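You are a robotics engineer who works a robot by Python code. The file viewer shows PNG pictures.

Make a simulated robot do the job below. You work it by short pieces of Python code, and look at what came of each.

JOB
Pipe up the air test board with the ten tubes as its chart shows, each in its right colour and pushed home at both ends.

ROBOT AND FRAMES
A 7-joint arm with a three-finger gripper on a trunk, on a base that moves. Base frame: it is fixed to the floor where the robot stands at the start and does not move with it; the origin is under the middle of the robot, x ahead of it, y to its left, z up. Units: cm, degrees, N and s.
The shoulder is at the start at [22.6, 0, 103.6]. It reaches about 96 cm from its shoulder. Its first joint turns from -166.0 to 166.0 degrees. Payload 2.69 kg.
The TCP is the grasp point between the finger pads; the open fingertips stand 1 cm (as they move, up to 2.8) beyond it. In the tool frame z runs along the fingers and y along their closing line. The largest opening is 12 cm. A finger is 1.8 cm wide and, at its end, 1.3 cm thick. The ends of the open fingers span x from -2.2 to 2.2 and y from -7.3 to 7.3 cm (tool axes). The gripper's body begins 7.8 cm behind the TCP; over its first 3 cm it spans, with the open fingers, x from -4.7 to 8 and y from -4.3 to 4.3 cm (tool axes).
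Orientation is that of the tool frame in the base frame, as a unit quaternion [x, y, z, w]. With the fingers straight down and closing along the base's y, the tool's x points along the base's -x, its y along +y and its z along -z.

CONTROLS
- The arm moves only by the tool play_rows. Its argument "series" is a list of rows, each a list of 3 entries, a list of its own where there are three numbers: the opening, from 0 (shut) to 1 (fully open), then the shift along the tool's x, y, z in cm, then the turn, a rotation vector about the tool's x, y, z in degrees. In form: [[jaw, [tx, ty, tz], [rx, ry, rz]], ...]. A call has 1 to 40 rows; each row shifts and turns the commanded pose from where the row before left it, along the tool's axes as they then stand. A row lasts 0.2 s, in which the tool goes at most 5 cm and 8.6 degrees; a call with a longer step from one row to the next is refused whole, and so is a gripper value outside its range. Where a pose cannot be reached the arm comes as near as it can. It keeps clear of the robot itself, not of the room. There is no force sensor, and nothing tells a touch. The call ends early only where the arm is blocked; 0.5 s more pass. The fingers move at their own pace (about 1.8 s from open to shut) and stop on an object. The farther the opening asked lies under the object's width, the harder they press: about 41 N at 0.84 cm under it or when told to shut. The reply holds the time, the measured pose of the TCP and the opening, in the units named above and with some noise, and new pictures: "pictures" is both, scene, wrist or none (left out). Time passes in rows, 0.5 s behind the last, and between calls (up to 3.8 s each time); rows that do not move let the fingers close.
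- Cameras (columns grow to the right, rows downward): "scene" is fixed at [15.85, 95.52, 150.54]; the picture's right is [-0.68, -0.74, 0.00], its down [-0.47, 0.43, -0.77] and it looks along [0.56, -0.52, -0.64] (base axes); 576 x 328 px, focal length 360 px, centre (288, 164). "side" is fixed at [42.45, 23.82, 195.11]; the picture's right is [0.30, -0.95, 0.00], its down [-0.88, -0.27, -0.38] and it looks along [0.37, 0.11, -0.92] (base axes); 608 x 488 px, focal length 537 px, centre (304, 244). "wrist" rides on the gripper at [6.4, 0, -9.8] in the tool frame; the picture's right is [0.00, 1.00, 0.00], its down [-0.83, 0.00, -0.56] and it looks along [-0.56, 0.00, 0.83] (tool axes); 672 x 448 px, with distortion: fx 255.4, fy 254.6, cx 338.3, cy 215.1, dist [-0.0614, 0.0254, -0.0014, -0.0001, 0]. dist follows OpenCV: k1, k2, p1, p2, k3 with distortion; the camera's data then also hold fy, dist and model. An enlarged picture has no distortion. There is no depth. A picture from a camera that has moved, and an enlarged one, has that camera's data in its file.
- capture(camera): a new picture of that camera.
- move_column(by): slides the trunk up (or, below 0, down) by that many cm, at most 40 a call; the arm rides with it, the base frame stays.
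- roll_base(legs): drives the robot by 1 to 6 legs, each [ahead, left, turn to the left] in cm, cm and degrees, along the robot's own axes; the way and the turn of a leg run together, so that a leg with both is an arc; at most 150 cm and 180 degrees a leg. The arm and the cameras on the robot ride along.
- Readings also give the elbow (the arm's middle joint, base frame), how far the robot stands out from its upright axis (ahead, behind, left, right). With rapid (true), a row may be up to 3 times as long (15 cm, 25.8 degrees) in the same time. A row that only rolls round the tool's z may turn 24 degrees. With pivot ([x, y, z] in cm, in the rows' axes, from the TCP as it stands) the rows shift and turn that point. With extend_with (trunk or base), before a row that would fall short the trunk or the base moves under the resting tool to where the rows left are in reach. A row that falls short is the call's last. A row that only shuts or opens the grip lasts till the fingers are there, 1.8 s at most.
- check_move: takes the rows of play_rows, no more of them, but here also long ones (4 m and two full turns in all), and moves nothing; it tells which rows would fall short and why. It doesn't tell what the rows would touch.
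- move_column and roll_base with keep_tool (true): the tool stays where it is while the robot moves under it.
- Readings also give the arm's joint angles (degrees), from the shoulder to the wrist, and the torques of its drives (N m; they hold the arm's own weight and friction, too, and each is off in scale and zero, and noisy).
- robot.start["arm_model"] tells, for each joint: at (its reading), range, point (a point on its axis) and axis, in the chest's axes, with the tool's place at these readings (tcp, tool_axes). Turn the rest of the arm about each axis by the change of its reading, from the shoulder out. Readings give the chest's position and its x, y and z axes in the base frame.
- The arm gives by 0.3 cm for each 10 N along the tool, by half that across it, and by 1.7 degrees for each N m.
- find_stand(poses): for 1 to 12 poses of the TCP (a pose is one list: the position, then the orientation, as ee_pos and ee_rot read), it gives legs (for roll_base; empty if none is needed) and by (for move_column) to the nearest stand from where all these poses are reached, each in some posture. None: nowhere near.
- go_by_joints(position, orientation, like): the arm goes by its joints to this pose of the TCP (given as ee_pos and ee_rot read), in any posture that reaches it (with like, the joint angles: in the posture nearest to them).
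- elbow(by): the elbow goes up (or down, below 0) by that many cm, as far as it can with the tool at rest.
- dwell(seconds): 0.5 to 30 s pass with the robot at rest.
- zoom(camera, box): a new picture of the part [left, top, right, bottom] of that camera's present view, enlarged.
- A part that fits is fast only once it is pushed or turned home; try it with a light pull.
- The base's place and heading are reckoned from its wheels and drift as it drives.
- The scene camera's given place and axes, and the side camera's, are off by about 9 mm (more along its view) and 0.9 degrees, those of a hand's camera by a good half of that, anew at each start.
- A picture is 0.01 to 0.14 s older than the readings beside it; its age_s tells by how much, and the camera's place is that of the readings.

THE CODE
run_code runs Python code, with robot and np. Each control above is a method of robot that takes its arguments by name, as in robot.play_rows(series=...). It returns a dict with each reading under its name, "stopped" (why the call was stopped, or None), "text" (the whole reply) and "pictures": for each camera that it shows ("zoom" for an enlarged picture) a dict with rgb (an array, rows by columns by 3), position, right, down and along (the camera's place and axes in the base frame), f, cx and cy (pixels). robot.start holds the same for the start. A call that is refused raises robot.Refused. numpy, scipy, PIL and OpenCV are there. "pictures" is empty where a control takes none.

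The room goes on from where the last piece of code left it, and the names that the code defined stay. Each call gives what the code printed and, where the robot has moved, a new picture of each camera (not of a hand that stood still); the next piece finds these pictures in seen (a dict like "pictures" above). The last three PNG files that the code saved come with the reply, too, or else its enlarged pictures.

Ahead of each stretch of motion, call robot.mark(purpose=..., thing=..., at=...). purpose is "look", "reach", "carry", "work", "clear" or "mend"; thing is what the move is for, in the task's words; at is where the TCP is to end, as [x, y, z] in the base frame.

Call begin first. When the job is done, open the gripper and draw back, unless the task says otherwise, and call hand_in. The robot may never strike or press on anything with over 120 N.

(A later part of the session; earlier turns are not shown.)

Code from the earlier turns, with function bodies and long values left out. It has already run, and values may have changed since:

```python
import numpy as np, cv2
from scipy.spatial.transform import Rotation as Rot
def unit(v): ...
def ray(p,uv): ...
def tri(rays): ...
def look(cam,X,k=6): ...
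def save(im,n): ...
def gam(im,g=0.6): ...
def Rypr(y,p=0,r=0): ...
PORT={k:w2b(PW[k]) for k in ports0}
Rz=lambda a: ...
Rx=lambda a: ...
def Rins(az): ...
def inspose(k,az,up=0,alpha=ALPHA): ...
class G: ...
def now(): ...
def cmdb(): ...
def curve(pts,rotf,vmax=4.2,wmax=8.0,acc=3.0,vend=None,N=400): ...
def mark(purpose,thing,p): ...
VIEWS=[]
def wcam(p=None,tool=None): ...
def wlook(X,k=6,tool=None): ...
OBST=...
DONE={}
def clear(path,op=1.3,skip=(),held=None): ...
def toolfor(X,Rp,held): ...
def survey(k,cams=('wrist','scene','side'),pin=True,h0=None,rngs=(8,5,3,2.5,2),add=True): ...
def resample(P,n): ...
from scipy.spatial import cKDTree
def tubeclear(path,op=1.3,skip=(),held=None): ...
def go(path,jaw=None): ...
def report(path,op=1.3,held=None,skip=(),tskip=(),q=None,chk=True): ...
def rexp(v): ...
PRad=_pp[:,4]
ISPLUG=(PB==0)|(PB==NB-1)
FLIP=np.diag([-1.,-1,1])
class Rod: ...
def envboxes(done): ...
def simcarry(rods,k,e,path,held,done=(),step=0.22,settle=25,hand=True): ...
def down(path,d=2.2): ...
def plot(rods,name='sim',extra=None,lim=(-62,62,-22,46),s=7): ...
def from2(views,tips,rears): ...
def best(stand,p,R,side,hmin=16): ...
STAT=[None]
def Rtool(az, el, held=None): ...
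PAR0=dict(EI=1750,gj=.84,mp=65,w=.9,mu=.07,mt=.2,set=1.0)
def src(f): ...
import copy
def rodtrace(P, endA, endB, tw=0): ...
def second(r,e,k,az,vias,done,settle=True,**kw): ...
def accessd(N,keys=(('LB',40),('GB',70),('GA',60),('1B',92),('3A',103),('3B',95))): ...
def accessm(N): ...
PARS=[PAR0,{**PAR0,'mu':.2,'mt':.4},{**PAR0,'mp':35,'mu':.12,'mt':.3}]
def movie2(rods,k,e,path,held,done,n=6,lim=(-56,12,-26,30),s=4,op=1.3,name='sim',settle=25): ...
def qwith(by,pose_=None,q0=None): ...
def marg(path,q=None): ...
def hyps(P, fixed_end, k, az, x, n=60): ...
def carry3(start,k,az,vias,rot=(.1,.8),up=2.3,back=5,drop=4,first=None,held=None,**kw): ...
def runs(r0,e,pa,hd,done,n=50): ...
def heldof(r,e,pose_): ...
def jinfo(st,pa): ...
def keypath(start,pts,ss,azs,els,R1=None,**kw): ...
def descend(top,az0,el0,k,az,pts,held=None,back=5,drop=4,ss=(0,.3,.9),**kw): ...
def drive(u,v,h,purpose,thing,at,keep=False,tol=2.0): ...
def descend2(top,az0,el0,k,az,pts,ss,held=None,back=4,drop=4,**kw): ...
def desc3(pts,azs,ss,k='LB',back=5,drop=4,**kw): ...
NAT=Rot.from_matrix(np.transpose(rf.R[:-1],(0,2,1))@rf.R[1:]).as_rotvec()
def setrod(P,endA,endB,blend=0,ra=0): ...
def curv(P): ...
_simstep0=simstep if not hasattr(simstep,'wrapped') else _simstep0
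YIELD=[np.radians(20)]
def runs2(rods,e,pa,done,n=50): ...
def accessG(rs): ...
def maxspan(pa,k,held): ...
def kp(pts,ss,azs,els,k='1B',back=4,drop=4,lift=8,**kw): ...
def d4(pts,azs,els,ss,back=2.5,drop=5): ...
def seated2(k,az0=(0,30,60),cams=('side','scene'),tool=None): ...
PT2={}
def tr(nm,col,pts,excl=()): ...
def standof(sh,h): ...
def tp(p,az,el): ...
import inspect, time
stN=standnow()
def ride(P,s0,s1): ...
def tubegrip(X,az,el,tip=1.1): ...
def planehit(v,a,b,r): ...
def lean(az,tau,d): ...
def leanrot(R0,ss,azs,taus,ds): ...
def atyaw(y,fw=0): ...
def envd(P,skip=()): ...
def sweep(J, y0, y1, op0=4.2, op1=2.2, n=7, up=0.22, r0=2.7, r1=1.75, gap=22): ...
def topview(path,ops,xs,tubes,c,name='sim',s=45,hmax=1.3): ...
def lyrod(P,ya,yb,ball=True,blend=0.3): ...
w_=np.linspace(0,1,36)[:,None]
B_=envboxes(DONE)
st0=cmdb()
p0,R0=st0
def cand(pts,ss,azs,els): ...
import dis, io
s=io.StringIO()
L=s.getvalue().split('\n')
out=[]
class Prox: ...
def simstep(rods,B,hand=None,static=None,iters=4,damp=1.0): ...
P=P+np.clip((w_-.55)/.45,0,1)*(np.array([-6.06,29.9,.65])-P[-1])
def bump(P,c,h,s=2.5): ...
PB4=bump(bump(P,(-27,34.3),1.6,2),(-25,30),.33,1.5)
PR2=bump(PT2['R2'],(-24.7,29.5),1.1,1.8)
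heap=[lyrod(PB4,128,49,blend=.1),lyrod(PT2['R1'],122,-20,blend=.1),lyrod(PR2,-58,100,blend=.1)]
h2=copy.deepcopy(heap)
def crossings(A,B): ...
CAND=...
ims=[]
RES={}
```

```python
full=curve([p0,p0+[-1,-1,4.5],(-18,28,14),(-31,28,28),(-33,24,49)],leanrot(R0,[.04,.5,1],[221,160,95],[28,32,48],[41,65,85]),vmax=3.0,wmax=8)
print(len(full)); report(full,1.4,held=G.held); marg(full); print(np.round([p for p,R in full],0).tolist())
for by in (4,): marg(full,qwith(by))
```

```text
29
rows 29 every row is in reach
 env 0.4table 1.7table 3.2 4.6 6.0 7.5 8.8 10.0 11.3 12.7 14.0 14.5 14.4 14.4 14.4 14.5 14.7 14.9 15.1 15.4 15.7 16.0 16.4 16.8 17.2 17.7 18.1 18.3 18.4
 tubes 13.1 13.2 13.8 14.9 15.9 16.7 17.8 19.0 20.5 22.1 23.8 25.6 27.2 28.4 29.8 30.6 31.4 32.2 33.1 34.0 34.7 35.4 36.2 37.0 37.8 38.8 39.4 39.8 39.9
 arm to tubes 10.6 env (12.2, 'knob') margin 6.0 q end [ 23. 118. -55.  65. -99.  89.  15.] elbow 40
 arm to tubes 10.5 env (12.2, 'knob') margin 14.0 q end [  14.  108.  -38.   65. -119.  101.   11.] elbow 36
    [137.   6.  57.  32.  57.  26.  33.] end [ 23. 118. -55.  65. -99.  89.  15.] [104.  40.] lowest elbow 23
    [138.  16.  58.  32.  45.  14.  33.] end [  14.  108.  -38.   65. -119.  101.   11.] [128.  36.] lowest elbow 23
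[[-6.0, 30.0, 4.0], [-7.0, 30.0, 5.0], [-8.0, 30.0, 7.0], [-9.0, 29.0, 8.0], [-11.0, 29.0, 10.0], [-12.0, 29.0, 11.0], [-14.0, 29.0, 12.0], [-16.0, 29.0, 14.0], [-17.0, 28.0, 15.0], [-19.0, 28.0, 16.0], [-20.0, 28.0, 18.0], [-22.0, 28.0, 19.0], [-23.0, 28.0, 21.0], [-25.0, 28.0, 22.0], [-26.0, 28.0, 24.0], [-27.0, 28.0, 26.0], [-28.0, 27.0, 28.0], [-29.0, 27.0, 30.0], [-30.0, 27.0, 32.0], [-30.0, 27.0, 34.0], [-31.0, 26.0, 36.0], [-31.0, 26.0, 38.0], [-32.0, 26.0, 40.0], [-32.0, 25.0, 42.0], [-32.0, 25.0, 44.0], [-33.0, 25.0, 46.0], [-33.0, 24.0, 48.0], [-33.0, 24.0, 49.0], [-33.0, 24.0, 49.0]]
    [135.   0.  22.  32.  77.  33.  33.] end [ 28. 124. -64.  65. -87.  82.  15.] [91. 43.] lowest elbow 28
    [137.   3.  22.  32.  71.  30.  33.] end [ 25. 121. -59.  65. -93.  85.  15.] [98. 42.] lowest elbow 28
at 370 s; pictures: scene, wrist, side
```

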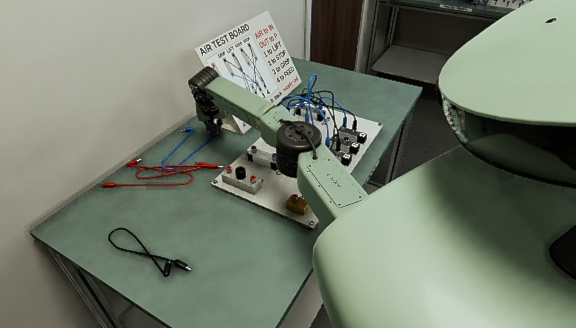

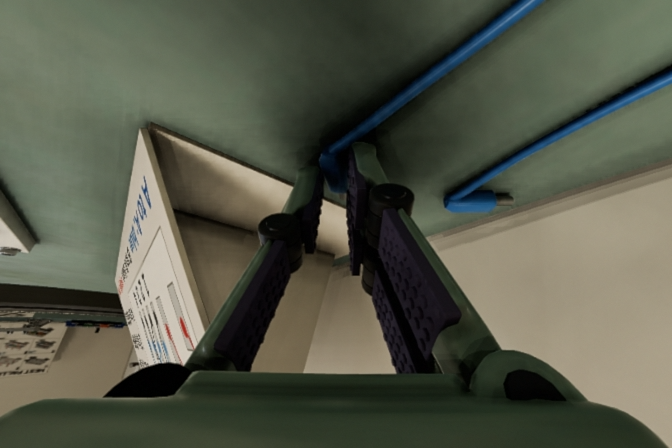

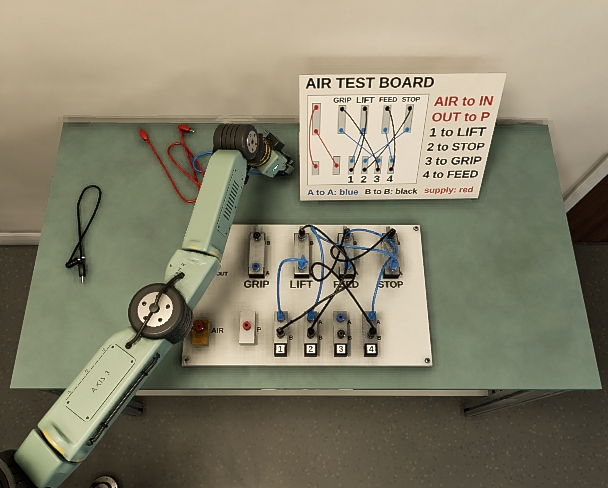

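```python
mark('carry',G.thing,full[-1][0]); go(full)
c=np.array([-28,28,14.]); zs=look('scene',c,2); zi=look('side',np.array([-26,28,6.]),3)
save(gam(zs['rgb']),'a'); save(gam(zi['rgb']),'b')
```

```text
t 376.5 tcp [-32.77  23.98  49.33] err [ 0.23 -0.02  0.33] [-0.2   0.38  0.13] open 1.37 q [  21.  116.  -52.   63. -102.   91.   13.] tau [ 0.41 17.04  5.48  1.35 -0.52 -1.4  -0.16] stop None
swivel, elbow h [109.  40.]
at 377 s; pictures: scene, wrist, side, a.png, b.png
```

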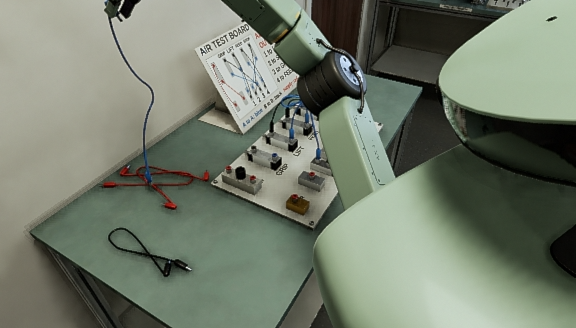

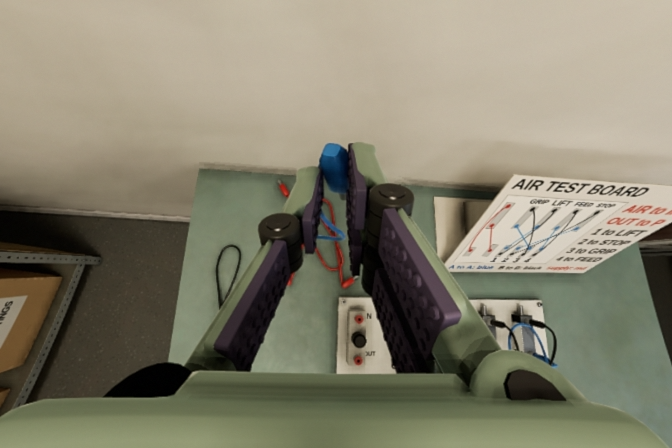

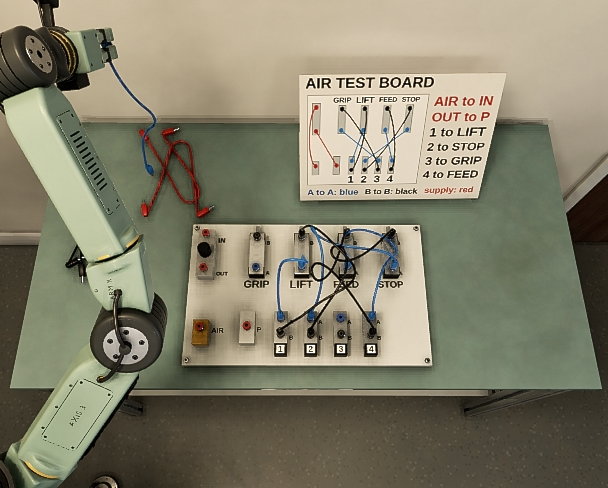

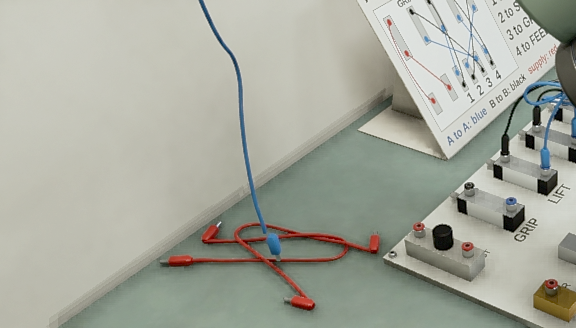

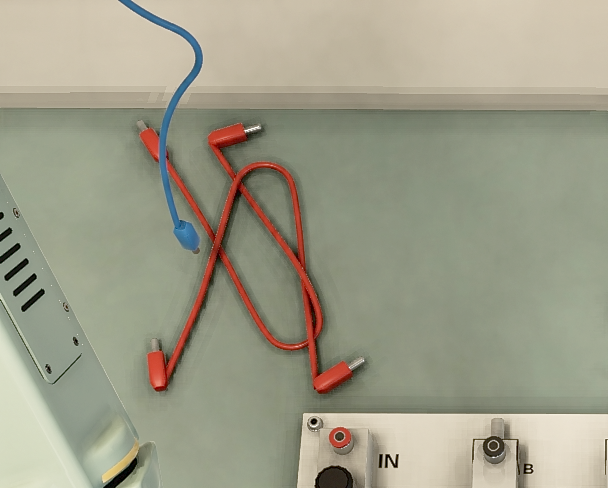

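```python
p,R=now(); X=p+R@G.held[0]; c=X-R@G.held[1][:,0]*2
save(gam(look('side',c)['rgb']),'a'); save(gam(look('scene',c-[0,0,3])['rgb']),'b'); save(gam(wlook(c,4)['rgb']),'w')
```

```text
at 382 s; pictures: a.png, b.png, w.png
```

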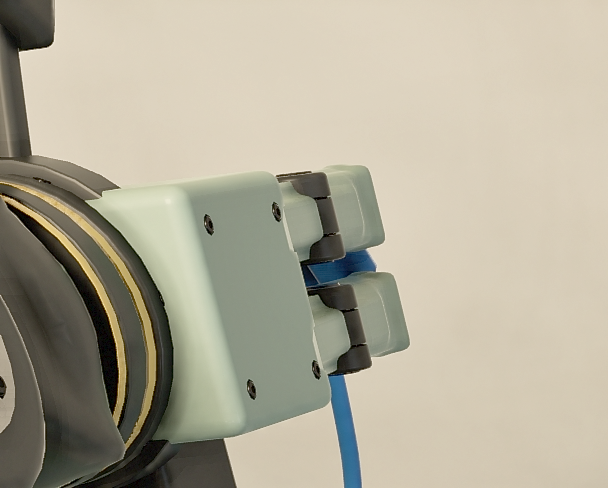

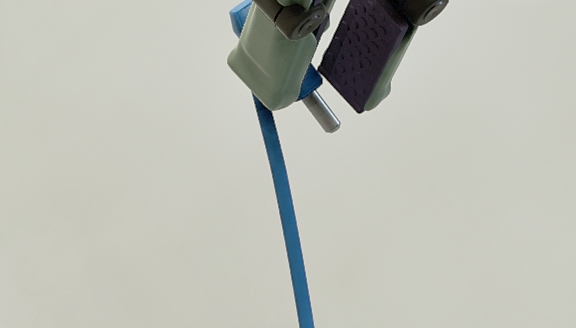

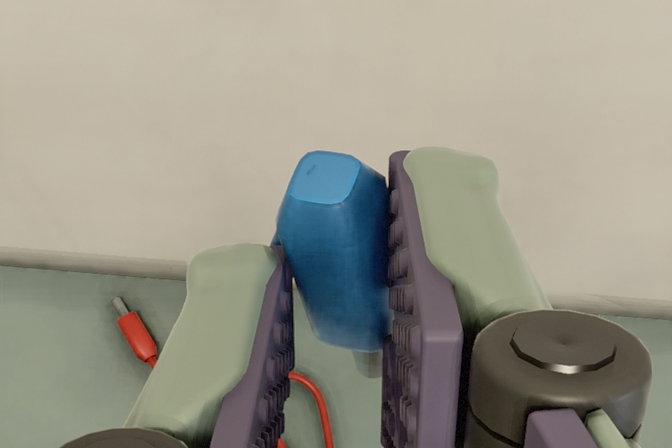

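```python
im=robot.start['pictures']['side']['rgb']; save(cv2.resize(im[105:235,110:320],None,fx=5,fy=5,interpolation=cv2.INTER_CUBIC),'a')
save(gam(look('scene',np.array([3,0,10.]),3.5)['rgb']),'b')
print([ (k,type(v)) for k,v in VIEWS[-1].items()], len(VIEWS))
import glob,os; print(sorted(glob.glob('*.png'),key=os.path.getmtime)[-40:], os.getcwd())
big=[k for k,v in globals().items() if isinstance(v,dict) and 'rgb' in v]; print(big)
```

```text
[('stand', <class 'int'>), ('tool', <class 'tuple'>), ('obs', <class 'list'>), ('keys', <class 'list'>)] 28
['sc_p1.png', 'sc_p2.png', 'sd_p3.png', 'wr_1.png', 'sd_g.png', 'sc_g.png', 'wr_g.png', 't_side.png', 't_scene.png', 'wr_t.png', 'wr_f.png', 'sc_f.png', 'h_scene.png', 'h_side.png', 'p1.png', 'p2.png', 'sim0.png', 't2.png', 't3.png', 't-30.png', 't30.png', 'tt.png', 't-25.png', 't0.png', 't25.png', 'v3.png', 's.png', 'o.png', 'o2.png', 'o3.png', 'tb.png', 'v1.png', 'v2.png', 'g.png', 't.png', 'o1.png', 'sim.png', 'w.png', 'a.png', 'b.png'] /workdir/runs/start0
['z', 'b', 'zb', 'zi', 'sd', 'z1', 'z2', 'z3', 'zs', 'za', 'zb_', 'wv', 'w']
at 383 s; pictures: a.png, b.png
```

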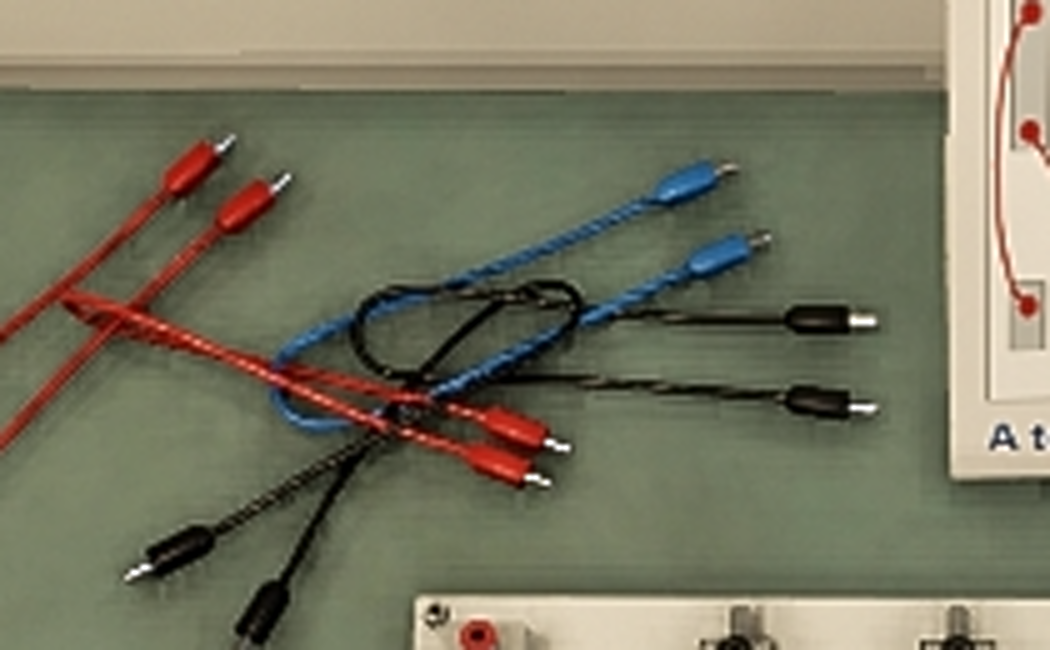

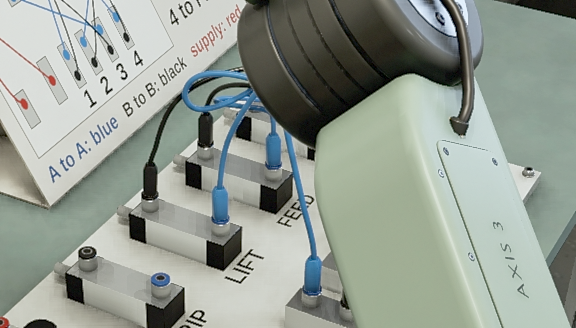

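```python
c=np.array([-33,26,25.]); zs=look('scene',c,1.3); zi=look('side',c,2.2)
save(gam(zs['rgb']),'a'); save(gam(zi['rgb']),'b')
print(PORT['P'],PORT['GA'],PORT['3A'],PORT['AIR'],PORT['OUT'],PORT['IN']); print({k:np.round(v,1).tolist() for k,v in OBST.items()})
for X in [(-46,0,48),(-47,-8,45),(-42,-8,42),(-36,-8,38),(-28,-7,31),(-20,-5,22)]:
    print(X,[best(stN,np.array(X,float),Rtool(90,el),1) for el in (30,45,60,75,90)],[best(stN,np.array(X,float),lean(150,t,85),1) for t in (50,35,20)])
for k in ('P','AIR','OUT','IN'): print(k,[(a,best(stN,*inspose(k,a,1),1),clear([inspose(k,a,0)],2.7,skip=(k,))[0][0],tubeclear([inspose(k,a,0)],2.7)[0][0]) for a in (-20,0,20,45,70,90,110,125,140,160)])
```

```text
[-12.52  -8.49   5.25] [-11.02   4.22   5.66] [ 6.89 -6.78  5.26] [-22.23  -8.69   5.25] [-22.23   4.01   5.86] [-22.23  12.02   5.86]
{'table': [-61.0, 61.0, -20.5, 44.5, -3.0, 0.0], 'board': [-26.0, 26.0, -16.0, 16.0, 0.0, 1.2], 'reg': [-24.0, -20.4, 2.5, 13.5, 1.0, 4.3], 'knob': [-23.7, -20.7, 6.5, 9.5, 4.0, 6.9], 'airb': [-23.8, -20.6, -12.5, -7.2, 1.0, 3.8], 'pb': [-14.1, -10.9, -12.5, -5.3, 1.0, 3.8], 'wall': [-200, 200, 46, 60, -50, 200], 'v-5': [-6.9, -4.1, -14.1, -5.2, 1.0, 3.9], 'v0': [-0.7, 2.1, -14.1, -5.2, 1.0, 3.9], 'v6': [5.5, 8.3, -14.1, -5.2, 1.0, 3.9], 'v13': [11.7, 14.5, -14.1, -5.2, 1.0, 3.9], 'c-11': [-12.7, -9.3, 2.9, 12.7, 1.0, 4.2], 'rod-11': [-11.5, -10.5, 12.7, 14.8, 1.0, 3.3], 'c-1': [-2.9, 0.5, 2.9, 12.7, 1.0, 4.2], 'rod-1': [-1.7, -0.7, 12.7, 14.8, 1.0, 3.3], 'c8': [6.9, 10.3, 2.9, 12.7, 1.0, 4.2], 'rod8': [8.1, 9.1, 12.7, 14.8, 1.0, 3.3], 'c18': [16.7, 20.1, 2.9, 12.7, 1.0, 4.2], 'rod18': [17.9, 18.9, 12.7, 14.8, 1.0, 3.3]}
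(-46, 0, 48) [12, 6, 0, -5, -11] [6, 1, -3]
(-47, -8, 45) [11, 7, 2, -2, -7] [6, 1, -1]
(-42, -8, 42) [13, 13, 6, 0, -5] [13, 7, 2]
(-36, -8, 38) [9, 19, 12, 6, -1] [15, 13, 6]
(-28, -7, 31) [6, 15, 20, 12, 4] [11, 21, 14]
(-20, -5, 22) [10, 17, 25, 19, 11] [12, 21, 22]
P [(-20, 2, 0.59, 6.0), (0, 4, 0.55, 6.1), (20, -1, 0.55, 5.3), (45, -6, 0.55, 4.5), (70, 1, 0.55, 4.3), (90, 14, 0.55, 4.2), (110, 26, 0.56, 2.7), (125, 27, 0.63, 1.4), (140, 27, -0.55, 0.0), (160, 21, -0.05, -0.1)]
AIR [(-20, 0, 0.59, 15.6), (0, 0, 0.54, 15.8), (20, -6, 0.54, 15.0), (45, -17, 0.54, 14.2), (70, -13, 0.54, 13.8), (90, -2, 0.54, 13.6), (110, 12, 0.56, 11.2), (125, 23, 0.62, 8.4), (140, 26, 0.64, 5.2), (160, 27, 0.57, 0.3)]
OUT [(-20, 1, -0.41, 18.4), (0, 3, -0.11, 17.6), (20, 7, 0.23, 17.0), (45, 1, 0.79, 16.8), (70, 0, 0.71, 15.1), (90, 8, 0.65, 12.0), (110, 21, 0.65, 7.2), (125, 26, 0.66, 1.7), (140, 27, 0.67, -0.1), (160, 26, 0.24, -0.1)]
IN [(-20, 5, 0.28, 20.1), (0, 6, -0.08, 20.1), (20, 10, -0.54, 19.3), (45, 15, -1.15, 18.5), (70, 11, -0.89, 16.8), (90, 18, -0.18, 12.1), (110, 26, 0.01, 4.6), (125, 26, -0.25, -0.0), (140, 27, -0.32, -0.0), (160, 27, -0.38, -0.1)]
at 383 s; pictures: a.png, b.png
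```

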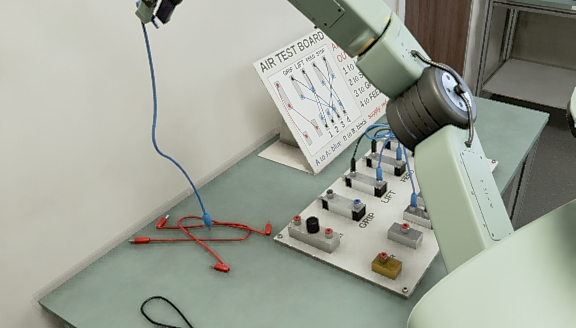

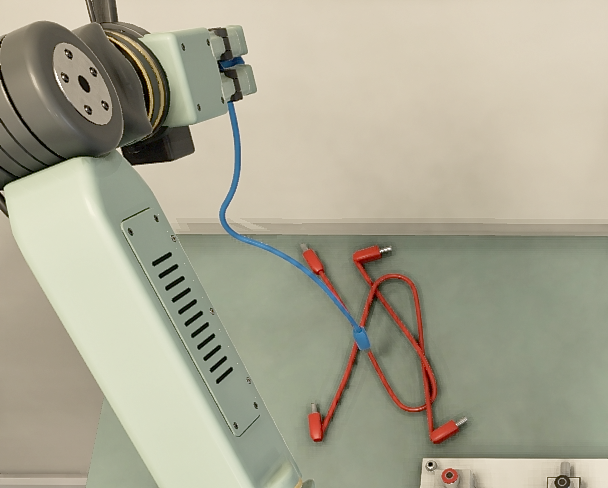

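```python
st0=cmdb(); p0,R0=st0
def hang(r,e,spin):
    r=copy.deepcopy(r); X=p0+R0@G.held[0]; Rp=R0@G.held[1]; Jt=X-Rp[:,0]*3; N=r.nodes(); Jo=N[-2] if e=='b' else N[1]
    S=Rz(spin); r.R=S@r.R; r.p0=Jt+S@(r.p0-Jo); r.R[-1]=Rp; r.fix={e:(X,Rp)}; r.rest[-1]=r.R[-2].T@r.R[-1]
    for i in range(15): simstep([r],B_)
    return r
rH=[hang(RES['W',0,True][0],'b',a) for a in (0,90,180,270)]; print([r.nodes()[0].round(1) for r in rH])
def gapath(pts,ss,azs,els,az=78,back=3,drop=4):
    gp,gR=toolfor(PORT['GA']+[0,0,2.3],Rins(az),G.held); a=Rz(az)[:,0]
    return keypath(st0,[*pts,gp-a*back+[-2,0,drop],gp+[0,0,1],gp],ss,[95]+azs+[az],[42]+els+[28],R1=gR,vmax=3.4)
pa=gapath([(-46,17,50),(-48,10,46),(-37,4,39),(-24,-2,24)],[0,.3,.62,.95],[112,112],[42,64])
print(len(pa)); report(pa,1.4,held=G.held,skip=('GA',)); marg(pa)
ims=[]
for r in rH:
    rs=[copy.deepcopy(r)]; ims.append(movie2(rs,0,'b',[st0]+down(pa),G.held,DONE,n=6,lim=(-54,0,-16,28),s=4,name=None,settle=30)); N=rs[0].nodes()
    print('free plug',N[0].round(1),'yaw',round(np.degrees(np.arctan2(*(N[0]-N[1])[1::-1]))),'tube at plug',unit(N[2]-N[1]).round(2),'at GA',unit(N[-3]-N[-2]).round(2))
save(np.vstack(ims),'sim')
```

```text
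[array([-32.9,  26.6,   3. ]), array([-32.9,  27.4,   3. ]), array([-33.6,  27.4,   3. ]), array([-33.7,  26.7,   3. ])]
29
rows 29 every row is in reach
 env 18.6 19.3 20.4 21.9 23.7 25.7 28.2 30.9 33.1 34.8 33.6 31.1 28.5 26.0 23.5 20.9 18.5 16.3 14.3 12.5 10.9 9.7 8.8 8.4 7.1 5.7 4.3 3.0 2.4
 tubes 40.1 40.5 41.3 42.3 43.2 43.9 43.8 42.1 39.5 36.7 34.2 31.8 29.4 27.0 24.4 21.6 18.6 16.0 13.9 12.2 10.5 8.8 7.4 6.3 5.3 4.5 3.0 1.9B1 1.7B1
 arm to tubes 11.4 env (8.5, 'table') margin 6.0 q end [  76.   39.  -54.  127. -123.   77.    5.] elbow -5
 arm to tubes 11.4 env (12.5, '1B') margin 8.0 q end [  94.   89.  -90.  127. -114.   31.   35.] elbow 21
    [ 88.   8.  93.  17.  41.   6. 144.] end [  76.   39.  -54.  127. -123.   77.    5.] [149.  -5.] lowest elbow -5
    [ 68.   8.  57.  17.  50.  18. 137.] end [  94.   89.  -90.  127. -114.   31.   35.] [91. 21.] lowest elbow 21
free plug [-36.8  16.6   0.6] yaw -141 tube at plug [ 0.46 -0.88 -0.06] at GA [-0.81  0.56 -0.13]
free plug [-41.   16.8   0.7] yaw -177 tube at plug [ 0.53 -0.85 -0.02] at GA [-0.97  0.14 -0.21]
free plug [-43.   16.2   0.6] yaw 129 tube at plug [ 0.67 -0.74 -0.04] at GA [-0.93 -0.12 -0.35]
free plug [-47.    7.3   0.6] yaw 93 tube at plug [0.91 0.4  0.08] at GA [-0.71  0.63 -0.31]
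at 383 s; pictures: scene, wrist, side, sim.png
```

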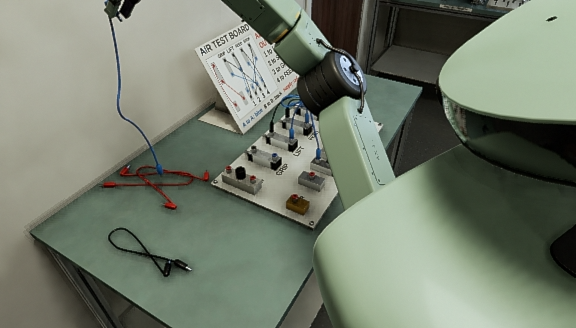

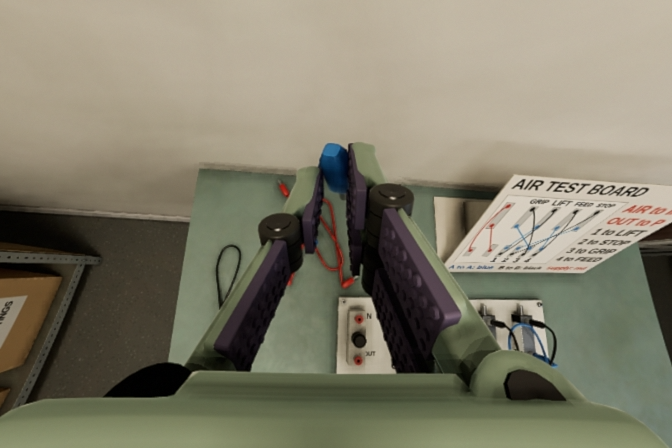

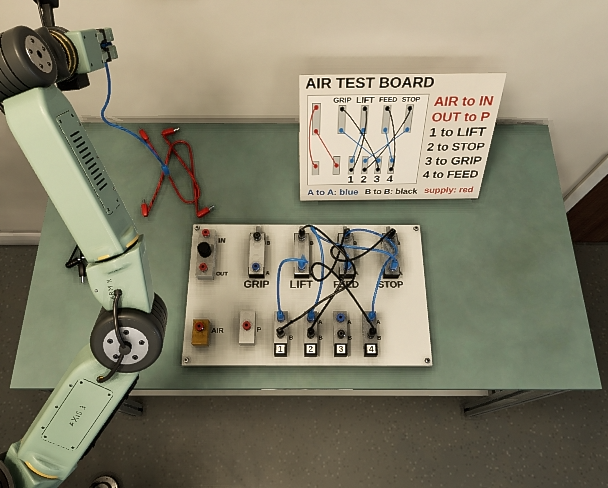

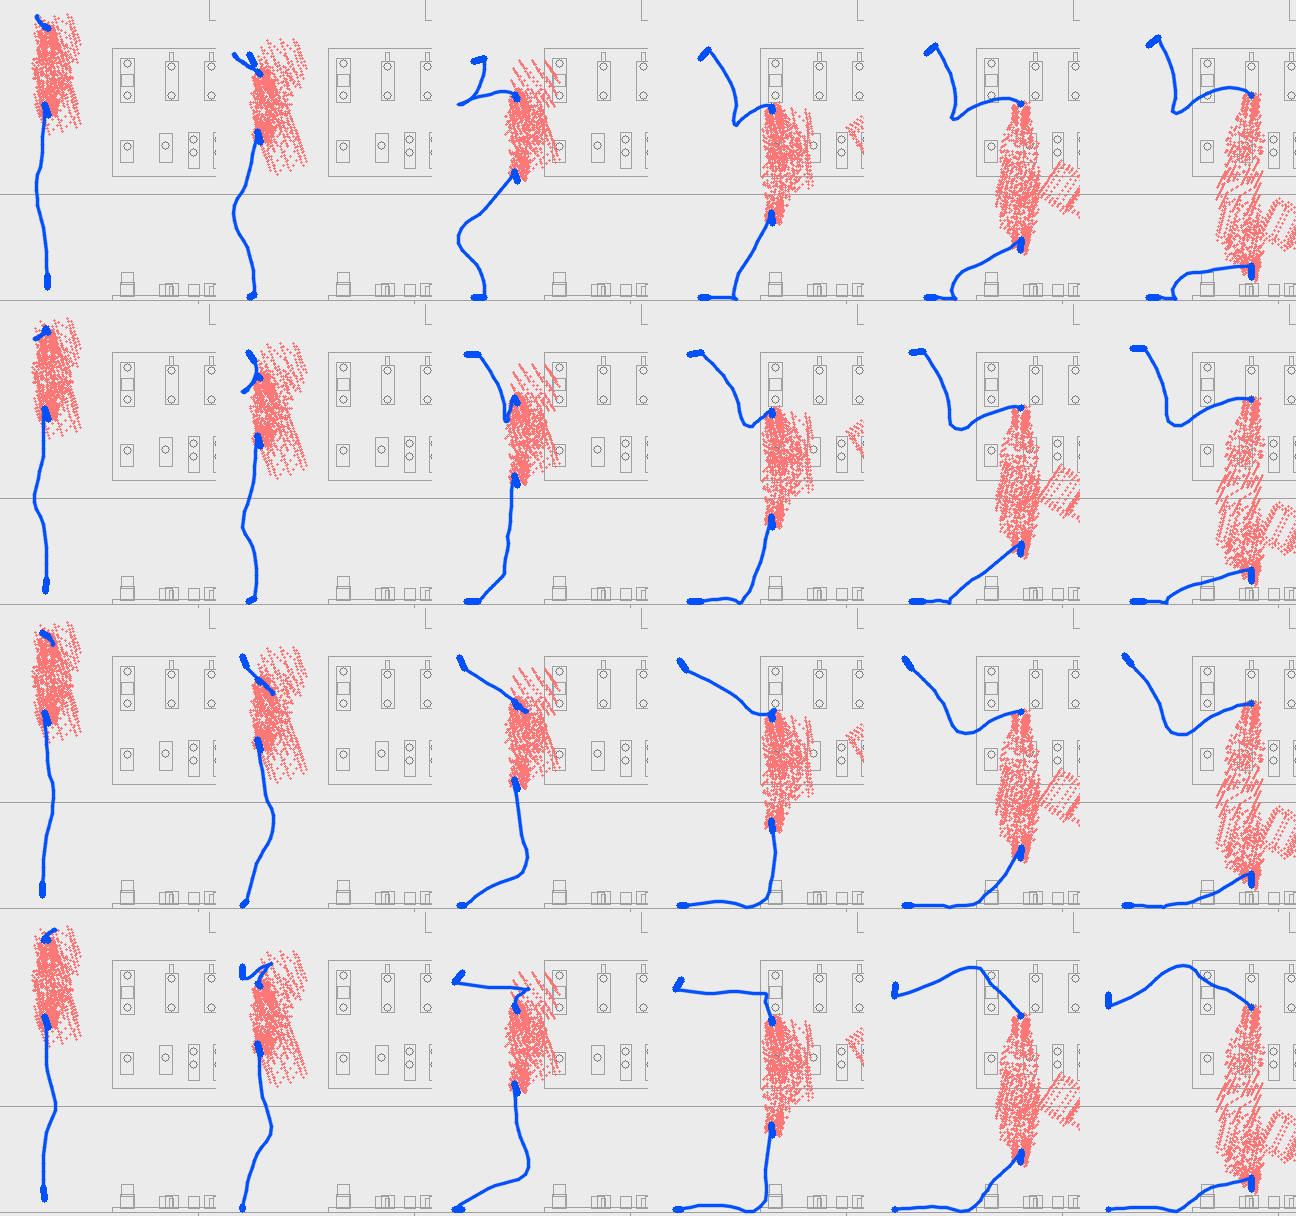

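```python
print(tri([ray(zs,(209,228)),ray(zi,(366,350))]))
def trial(pa,show=True,pars=(0,1)):
    ims=[]
    for ip in pars:
      Rod.par=PARS[ip]
      for r in rH:
        rs=[copy.deepcopy(r)]; simcarry(rs,0,'b',[st0]+down(pa),G.held,DONE,settle=30); N=rs[0].nodes(); y=np.degrees(np.arctan2(*(N[0]-N[1])[1::-1])); t=np.degrees(np.arctan2(*(N[1]-N[2])[1::-1]))
        print('  plug',N[0].round(1),'yaw',round(y),'fold',round((y-t+180)%360-180),'at GA',unit(N[-3]-N[-2]).round(2)); ims.append(plot(rs,None,lim=(-54,0,-16,28),s=3)[:,:162].copy())
    Rod.par=PAR0; return np.hstack(ims)
PA={'a':gapath([(-44,24,51),(-47,19,46),(-42,5,41),(-24,-8,28),(-14,-8,18)],[0,.25,.55,.95],[112,115],[42,62],back=4),
    'b':gapath([(-44,22,51),(-47,14,47),(-41,0,41),(-22,-11,30),(-13,-9,19)],[0,.25,.55,.95],[112,115],[40,62],back=4)}
ims=[]
for k,pa in PA.items():
    print(k,len(pa)); report(pa,1.4,held=G.held,skip=('GA',),chk=False); marg(pa); ims.append(trial(pa))
save(np.vstack(ims),'sim')
```

```text
(array([-32.43,  27.41,   3.88]), [0.13243285174483918, 0.132432851744827])
a 31
rows 31 
 env 18.4 18.3 18.4 18.7 19.6 21.6 24.2 27.0 29.8 32.3 34.5 32.5 30.4 28.4 26.5 24.7 23.1 21.1 18.9 16.8 15.0 13.4 12.2 10.4 8.8 7.8 7.3 5.6 4.1 2.9 2.4
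 tubes 40.2 41.2 42.8 44.5 45.6 45.4 43.8 41.7 39.6 37.6 35.6 33.6 31.6 29.4 27.1 24.5 21.9 19.6 17.6 15.7 13.7 11.8 10.0 8.2 6.7 5.6 4.9 4.3 3.0 1.9B1 1.7B1
 arm to tubes 11.4 env (7.6, 'table') margin 5.0 q end [  72.   36.  -49.  127. -125.   81.    3.] elbow -6
 arm to tubes 11.4 env (12.5, '1B') margin 7.0 q end [  94.   86.  -89.  127. -114.   34.   33.] elbow 19
    [ 90.   8.  95.  16.  39.   5. 147.] end [  72.   36.  -49.  127. -125.   81.    3.] [154.  -6.] lowest elbow -6
    [ 66.   7.  58.  16.  50.  17. 139.] end [  94.   86.  -89.  127. -114.   34.   33.] [95. 19.] lowest elbow 19
  plug [-33.9  18.    0.6] yaw -171 fold 82 at GA [-0.83  0.54 -0.12]
  plug [-37.   16.4   0.6] yaw 161 fold 49 at GA [-0.98  0.04 -0.18]
  plug [-40.   15.2   0.6] yaw 118 fold -10 at GA [-0.66  0.1  -0.75]
  plug [-49.    4.1   0.6] yaw 97 fold -84 at GA [-0.32 -0.71 -0.63]
  plug [-41.5  18.    0.6] yaw 176 fold 46 at GA [-0.75  0.64 -0.19]
  plug [-41.4  18.4   0.6] yaw 160 fold 36 at GA [-0.95  0.18 -0.26]
  plug [-43.2  17.9   0.6] yaw 141 fold 10 at GA [-0.93 -0.06 -0.37]
  plug [-43.7  17.4   0.6] yaw 77 fold -68 at GA [-0.95 -0.05 -0.32]
b 31
rows 31 
 env 18.4 18.7 19.3 20.3 21.9 24.4 27.3 30.3 33.2 35.9 35.6 33.7 31.9 30.2 28.6 26.8 24.3 22.1 20.0 18.1 16.2 14.6 12.5 10.4 8.5 7.5 7.3 5.8 4.2 3.0 2.4
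 tubes 40.2 41.0 42.3 43.7 44.6 44.4 43.2 41.4 39.5 37.7 35.9 34.0 32.1 30.1 27.6 24.9 22.3 19.9 17.6 15.4 13.1 10.9 8.8 7.1 6.0 5.3 4.8 4.3 3.0 1.9B1 1.7B1
 arm to tubes 11.4 env (6.6, 'table') margin 2.0 q end [  68.   34.  -43.  127. -126.   84.    1.] elbow -7
 arm to tubes 11.4 env (12.5, '1B') margin 8.0 q end [  93.   81.  -86.  127. -114.   38.   30.] elbow 17
    [ 94.   8.  95.  16.  38.   2. 144.] end [  68.   34.  -43.  127. -126.   84.    1.] [158.  -7.] lowest elbow -7
    [ 66.   8.  61.  16.  50.  12. 142.] end [  93.   81.  -86.  127. -114.   38.   30.] [100.  17.] lowest elbow 17
  plug [-33.5  13.8   0.6] yaw -165 fold 83 at GA [-0.92  0.37 -0.11]
  plug [-36.8  12.3   0.6] yaw 173 fold 57 at GA [-0.99 -0.08 -0.14]
  plug [-39.8  12.7   0.6] yaw 127 fold -6 at GA [-0.34 -0.67 -0.66]
  plug [-48.   -5.3   0.6] yaw 123 fold -81 at GA [-0.3  -0.6  -0.74]
  plug [-41.6  13.1   0.6] yaw -175 fold 49 at GA [-0.84  0.51 -0.16]
  plug [-41.4  13.7   0.6] yaw 170 fold 42 at GA [-0.97  0.04 -0.23]
  plug [-42.7  13.1   0.6] yaw 141 fold 5 at GA [-0.66  0.1  -0.74]
  plug [-42.6  12.4   0.6] yaw 132 fold -20 at GA [-0.49  0.67 -0.56]
at 383 s; pictures: sim.png
```

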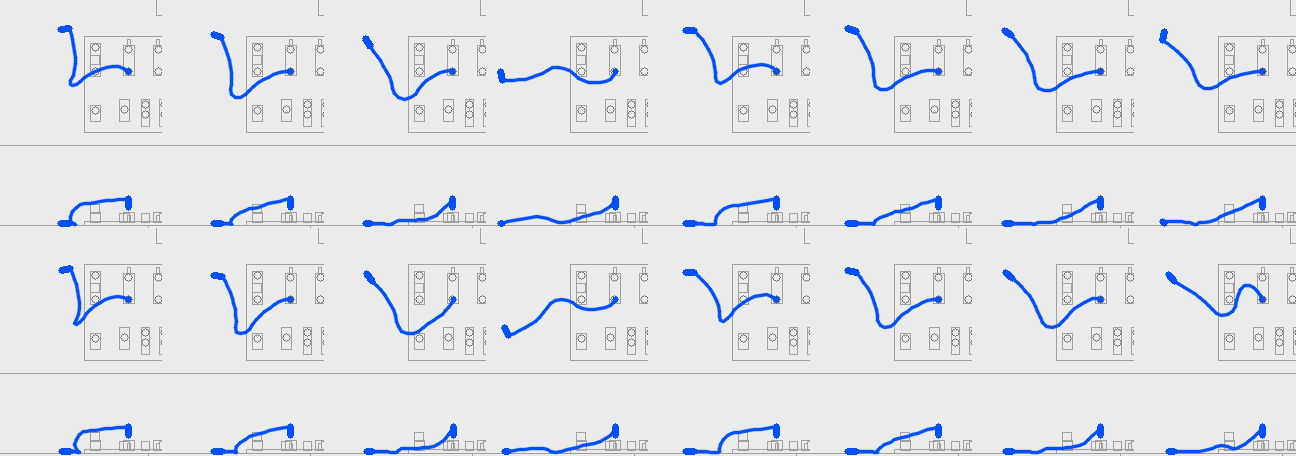

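```python
pa=keypath(st0,[(-42,20,51),(-47,11,47),(-42,3,41),(-29,0,31)],[0,.45,1],[95,108,118],[42,40,60],vmax=3.0)
report(pa,1.4,held=G.held); marg(pa)
mark('carry',G.thing,pa[-1][0]); go(pa)
c=np.array([-34,6,14.]); zs=look('scene',c,1.8); zi=look('side',np.array([-36,8,8.]),2.6)
save(gam(zs['rgb']),'a'); save(gam(zi['rgb']),'b')
```

```text
rows 19 every row is in reach
 env 18.6 19.1 20.2 21.7 23.5 25.6 28.0 30.4 32.8 35.0 35.5 33.1 30.7 28.3 26.0 23.8 22.1 21.1 20.8
 tubes 40.1 40.7 41.6 42.5 43.1 43.2 42.7 41.5 39.9 37.9 35.5 33.0 30.5 28.0 25.6 23.2 21.3 20.2 19.8
 arm to tubes 19.2 env (20.4, '1B') margin 6.0 q end [ 51.  89. -39. 108. -76. 109.   7.] elbow 24
 arm to tubes 23.2 env (24.2, 'table') margin 8.0 q end [ 63. 100. -50. 108. -65.  94.   1.] elbow 30
    [113.   8.  95.  35.  62.   6. 142.] end [ 51.  89. -39. 108. -76. 109.   7.] [127.  24.] lowest elbow 24
    [101.   8.  95.  35.  62.  21. 142.] end [ 63. 100. -50. 108. -65.  94.   1.] [107.  30.] lowest elbow 30
t 386.9 tcp [-28.93   0.12  31.17] err [0.07 0.12 0.17] [-0.32  0.02 -0.02] open 1.37 q [ 58.  95. -46. 108. -69.  99.   3.] tau [ 0.61 14.1   6.58 -0.17 -0.02 -0.92 -0.13] stop None
swivel, elbow h [115.  28.]
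at 387 s; pictures: scene, wrist, side, a.png, b.png
```

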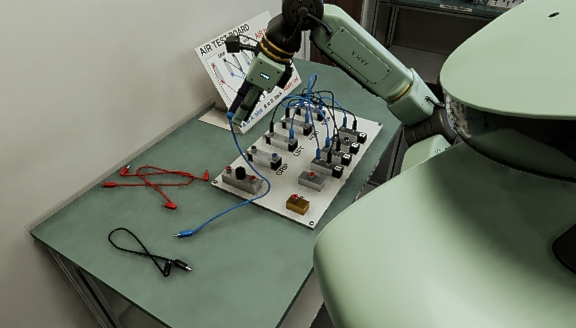

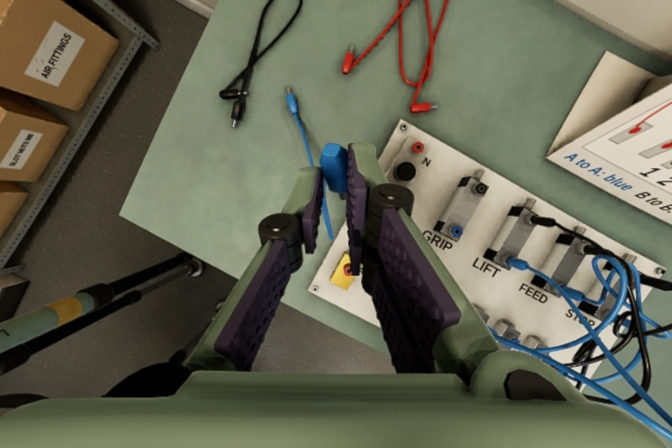

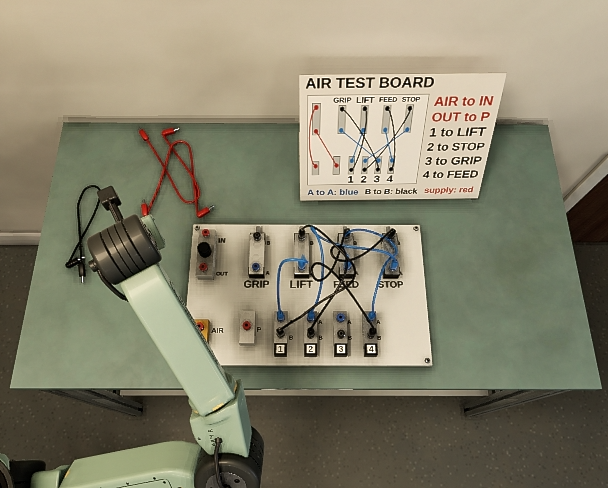

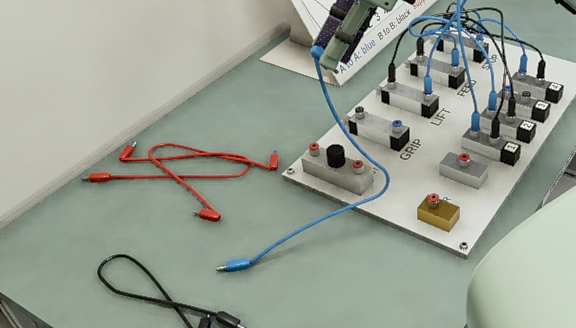

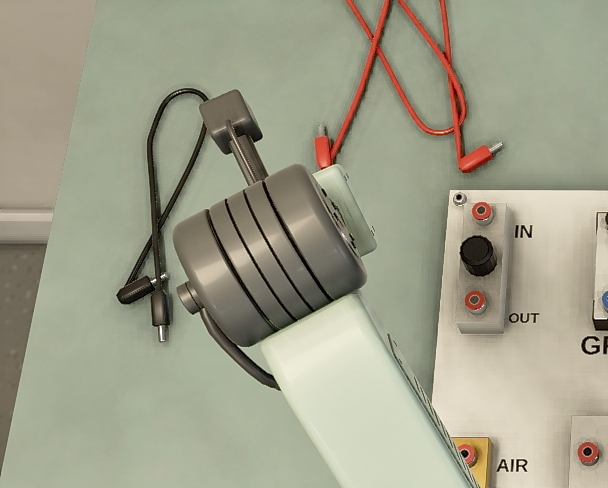

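```python
st0=cmdb(); p0,R0=st0; wv=wcam()
xa=from2([zs,wv],[(216,268),(289,86)],[(250,264),(296,115)]); xa[2]=.65; xa[4]=0
Jb=now()[0]+now()[1]@(G.held[0]-G.held[1][:,0]*3); Ja=xa[:3]-Rypr(xa[3])[:,0]*3; print(Ja,Jb)
n_=np.cross([0,0,1],Jb-Ja); pts=[]
for q in [(268,250),(290,236),(330,215),(360,204),(381,192),(387,175),(377,162),(358,145),(336,112),(322,78)]:
    o,d=ray(zs,q); pts.append(o+d*((Ja-o)@n_)/(d@n_))
P=resample(np.array([Ja,*pts,Jb]),36); print(np.linalg.norm(np.diff(P,axis=0),axis=1).sum(), np.round(pts,1).tolist())
X=p0+R0@G.held[0]; Rp=R0@G.held[1]
def hingerod(P,ea,eb,fix,n=25):
    # natural U laid into the plane of the traced bend
    best_=None
    for ra in range(0,360,30):
        r,_=rodtrace(P,(ea[0],ea[1]@Rx(ra)),(eb[0],eb[1]),0); R=r.R.copy(); Tn=R[:,:,0]
        for i in range(1,len(R)):
            x=R[i-1][:,0]; ax=np.cross(x,Tn[i]); R[i]=rexp(ax/(np.linalg.norm(ax)+1e-9)*np.arccos(np.clip(x@Tn[i],-1,1)))@R[i-1]
        cur=Rot.from_matrix(np.transpose(R[:-1],(0,2,1))@R[1:]).as_rotvec(); e=np.sum((cur-NAT)[1:-1]**2)
        if best_ is None or e<best_[0]: best_=(e,r,R,cur)
    e,r,R,cur=best_; r.R=R; r.R[0]=ea[1]@FLIP; r.R[-1]=eb[1]; r.rest=Rot.from_rotvec(NAT*.6+cur*.25).as_matrix(); r.ball=True
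    r.rest[0]=r.R[0].T@r.R[1]; r.rest[-1]=r.R[-2].T@r.R[-1]; r.fix={'a':ea,'b':eb}
    for i in range(n): simstep([r],envboxes(DONE))
    r.fix={k:r.fix[k] for k in fix}; print('model off by',cKDTree(resample(P,200)).query(r.nodes()[1:-1])[0].max().round(1)); return r
rN=hingerod(P,(xa[:3],Rypr(xa[3])),(X,Rp),'b')
def gapath(pts,ss,azs,els,az=78,back=3,drop=4,side=-2):
    gp,gR=toolfor(PORT['GA']+[0,0,2.3],Rins(az),G.held); a=Rz(az)[:,0]
    return keypath(st0,[*pts,gp-a*back+[side,0,drop],gp+[0,0,1],gp],ss,[118]+azs+[az],[60]+els+[28],R1=gR,vmax=3.0)
PA={'a':gapath([(-20,-3,24)],[0,.5,.95],[115],[58]),
    'b':gapath([(-16,-2,31),(-12,0,22)],[0,.55,.95],[118],[58],side=0),
    'c':gapath([(-20,6,30),(-14,6,20)],[0,.55,.95],[112],[58],back=1,side=-1),
    'd':gapath([(-17,-6,29),(-13,-6,18)],[0,.55,.95],[122],[60],back=4,side=-1)}
ims=[]
for k,pa in PA.items():
    print(k,len(pa),min(tubeclear(pa,1.4))); rs=[copy.deepcopy(rN)]; ims.append(movie2(rs,0,'b',[st0]+down(pa),G.held,DONE,n=6,lim=(-54,0,-16,28),s=4,name=None,settle=30)); N=rs[0].nodes()
    y=np.degrees(np.arctan2(*(N[0]-N[1])[1::-1])); t=np.degrees(np.arctan2(*(N[1]-N[2])[1::-1])); print('  plug',N[0].round(1),'yaw',round(y),'fold',round((y-t+180)%360-180),'at GA',unit(N[-3]-N[-2]).round(2))
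save(np.vstack(ims),'sim')
```

```text
len 4.53 [0.04 0.04 0.09 0.09] [-43.42  11.09   0.56 131.53  -3.99   0.  ]
[-41.43   8.85   0.65] [-30.48   2.54  30.11]
48.293233945262116 [[-39.1, 7.5, 1.6], [-36.2, 5.8, 2.6], [-31.0, 2.8, 3.5], [-27.0, 0.5, 3.4], [-24.1, -1.1, 4.1], [-23.1, -1.7, 6.9], [-24.4, -1.0, 10.0], [-26.6, 0.3, 14.1], [-28.8, 1.6, 20.6], [-29.9, 2.2, 26.1]]
model off by 2.9
a 16 (1.7, 'B1')
  plug [-41.4  13.4   0.6] yaw 115 fold -17 at GA [-0.67  0.14 -0.73]
b 18 (1.1, 'B1')
  plug [-39.8  13.    0.6] yaw 117 fold -10 at GA [-0.62  0.1  -0.78]
c 17 (1.7, 'B1')
  plug [-41.8  13.9   0.6] yaw 122 fold -8 at GA [-0.7   0.17 -0.69]
d 19 (1.7, 'B1')
  plug [-41.   13.7   0.6] yaw 113 fold -17 at GA [-0.67  0.15 -0.73]
at 387 s; pictures: sim.png
```

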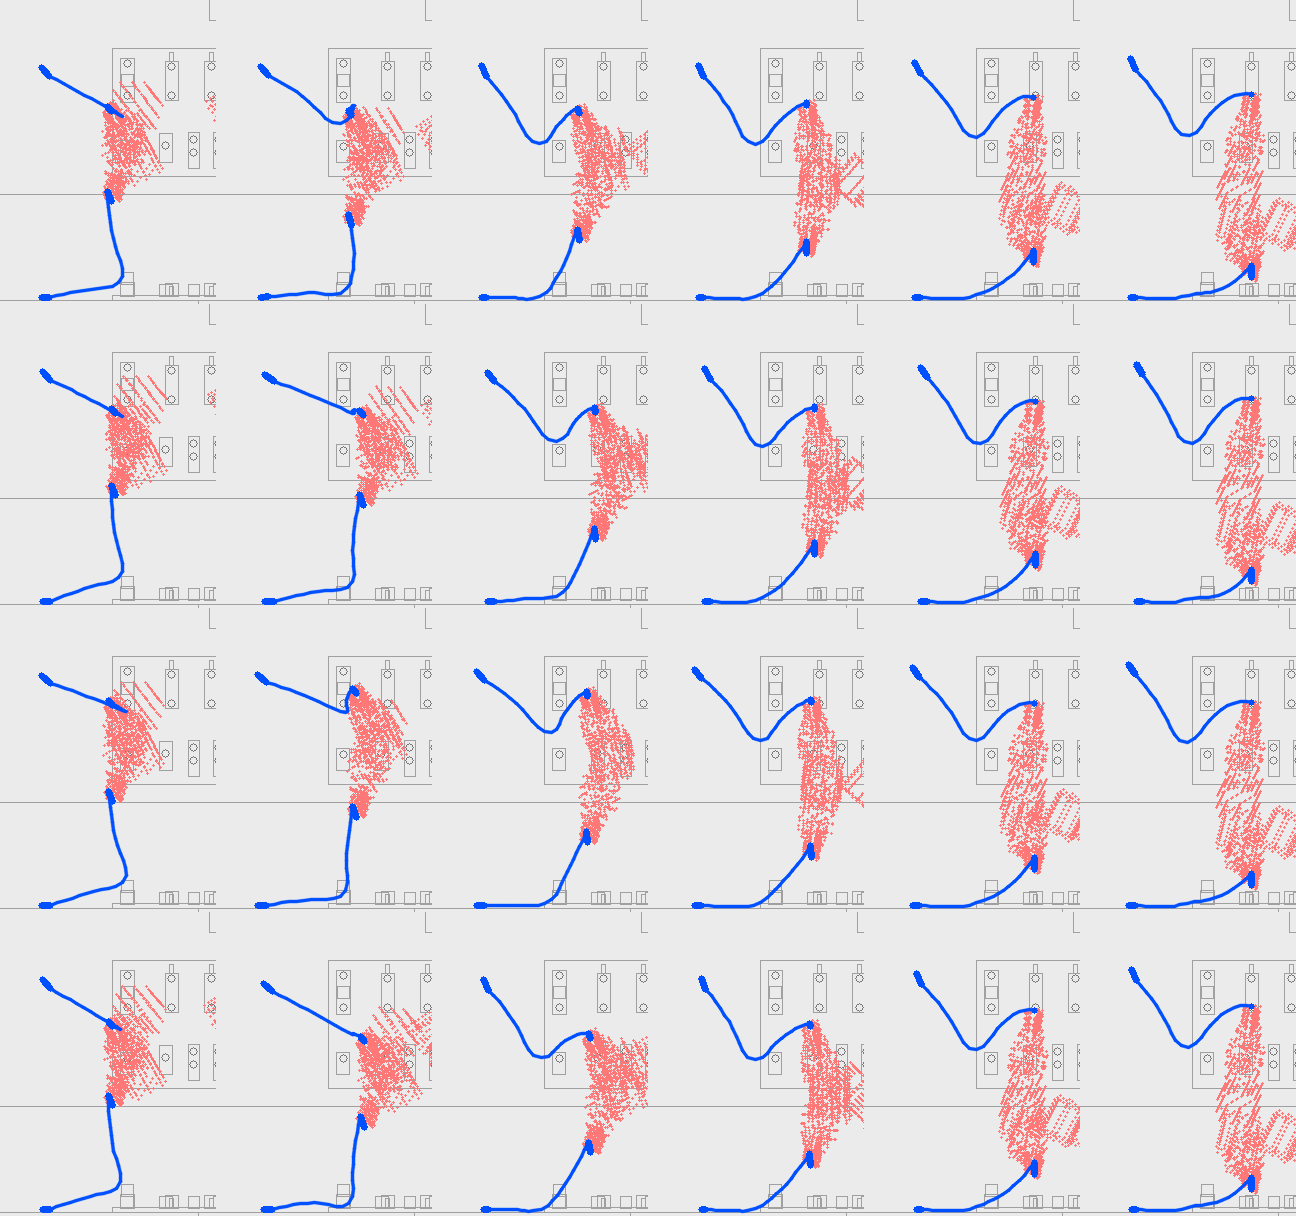

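```python
pa=PA['a']; report(pa,1.4,held=G.held,skip=('GA',)); marg(pa)
mark('carry',G.thing,pa[-1][0]); go(pa)
T,H=survey('GA',h0=G.held)
save(gam(look('scene',PORT['GA']+[-2,0,3],5)['rgb']),'a'); save(gam(wlook(PORT['GA']+[0,0,2.5],2.6)['rgb']),'w')
```

```text
rows 16 every row is in reach
 env 20.4 19.4 17.9 16.2 14.3 12.6 11.0 9.9 9.2 7.8 6.4 5.3 4.5 3.8 2.9 2.4
 tubes 19.3 17.9 15.6 13.0 10.6 8.4 6.7 5.5 4.6 3.7 3.1 2.7 2.5 2.4 1.9B1 1.7B1
 arm to tubes 11.4 env (11.1, 'table') margin 16.0 q end [  84.   49.  -65.  126. -120.   68.   11.] elbow -1
 arm to tubes 11.4 env (12.5, '1B') margin 16.0 q end [  93.   80.  -86.  126. -114.   38.   30.] elbow 16
    [ 80.  29.  82.  20.  44.  16. 160.] end [  84.   49.  -65.  126. -120.   68.   11.] [137.  -1.] lowest elbow -1
    [ 71.  29.  61.  20.  50.  16. 142.] end [  93.   80.  -86.  126. -114.   38.   30.] [100.  16.] lowest elbow 16
t 390.5 tcp [-11.28   1.28  10.31] err [0.23 0.01 0.01] [-0.09  0.35 -0.03] open 1.37 q [  85.   49.  -65.  126. -119.   68.   11.] tau [ 0.27 11.57  6.31  4.38  0.14 -1.59 -0.19] stop None
swivel, elbow h [137.  -1.]
['IN', 'OUT', 'GB']
pnp [-0.14  0.    0.02  0.08 -0.   -0.02] res 0.0029117523130493795
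held [-0.24  0.11  0.24  1.87  0.38  1.35] sd [0.01 0.   0.01 0.72 0.18 0.14] rms 0.52
face [ 0.29 -0.32  2.45] tip [ 0.32 -0.32  1.07] dir [ 0.02  0.   -1.  ] true-cmd [ 0.25 -0.06 -0.08]
at 391 s; pictures: scene, wrist, side, t.png, a.png, w.png
```

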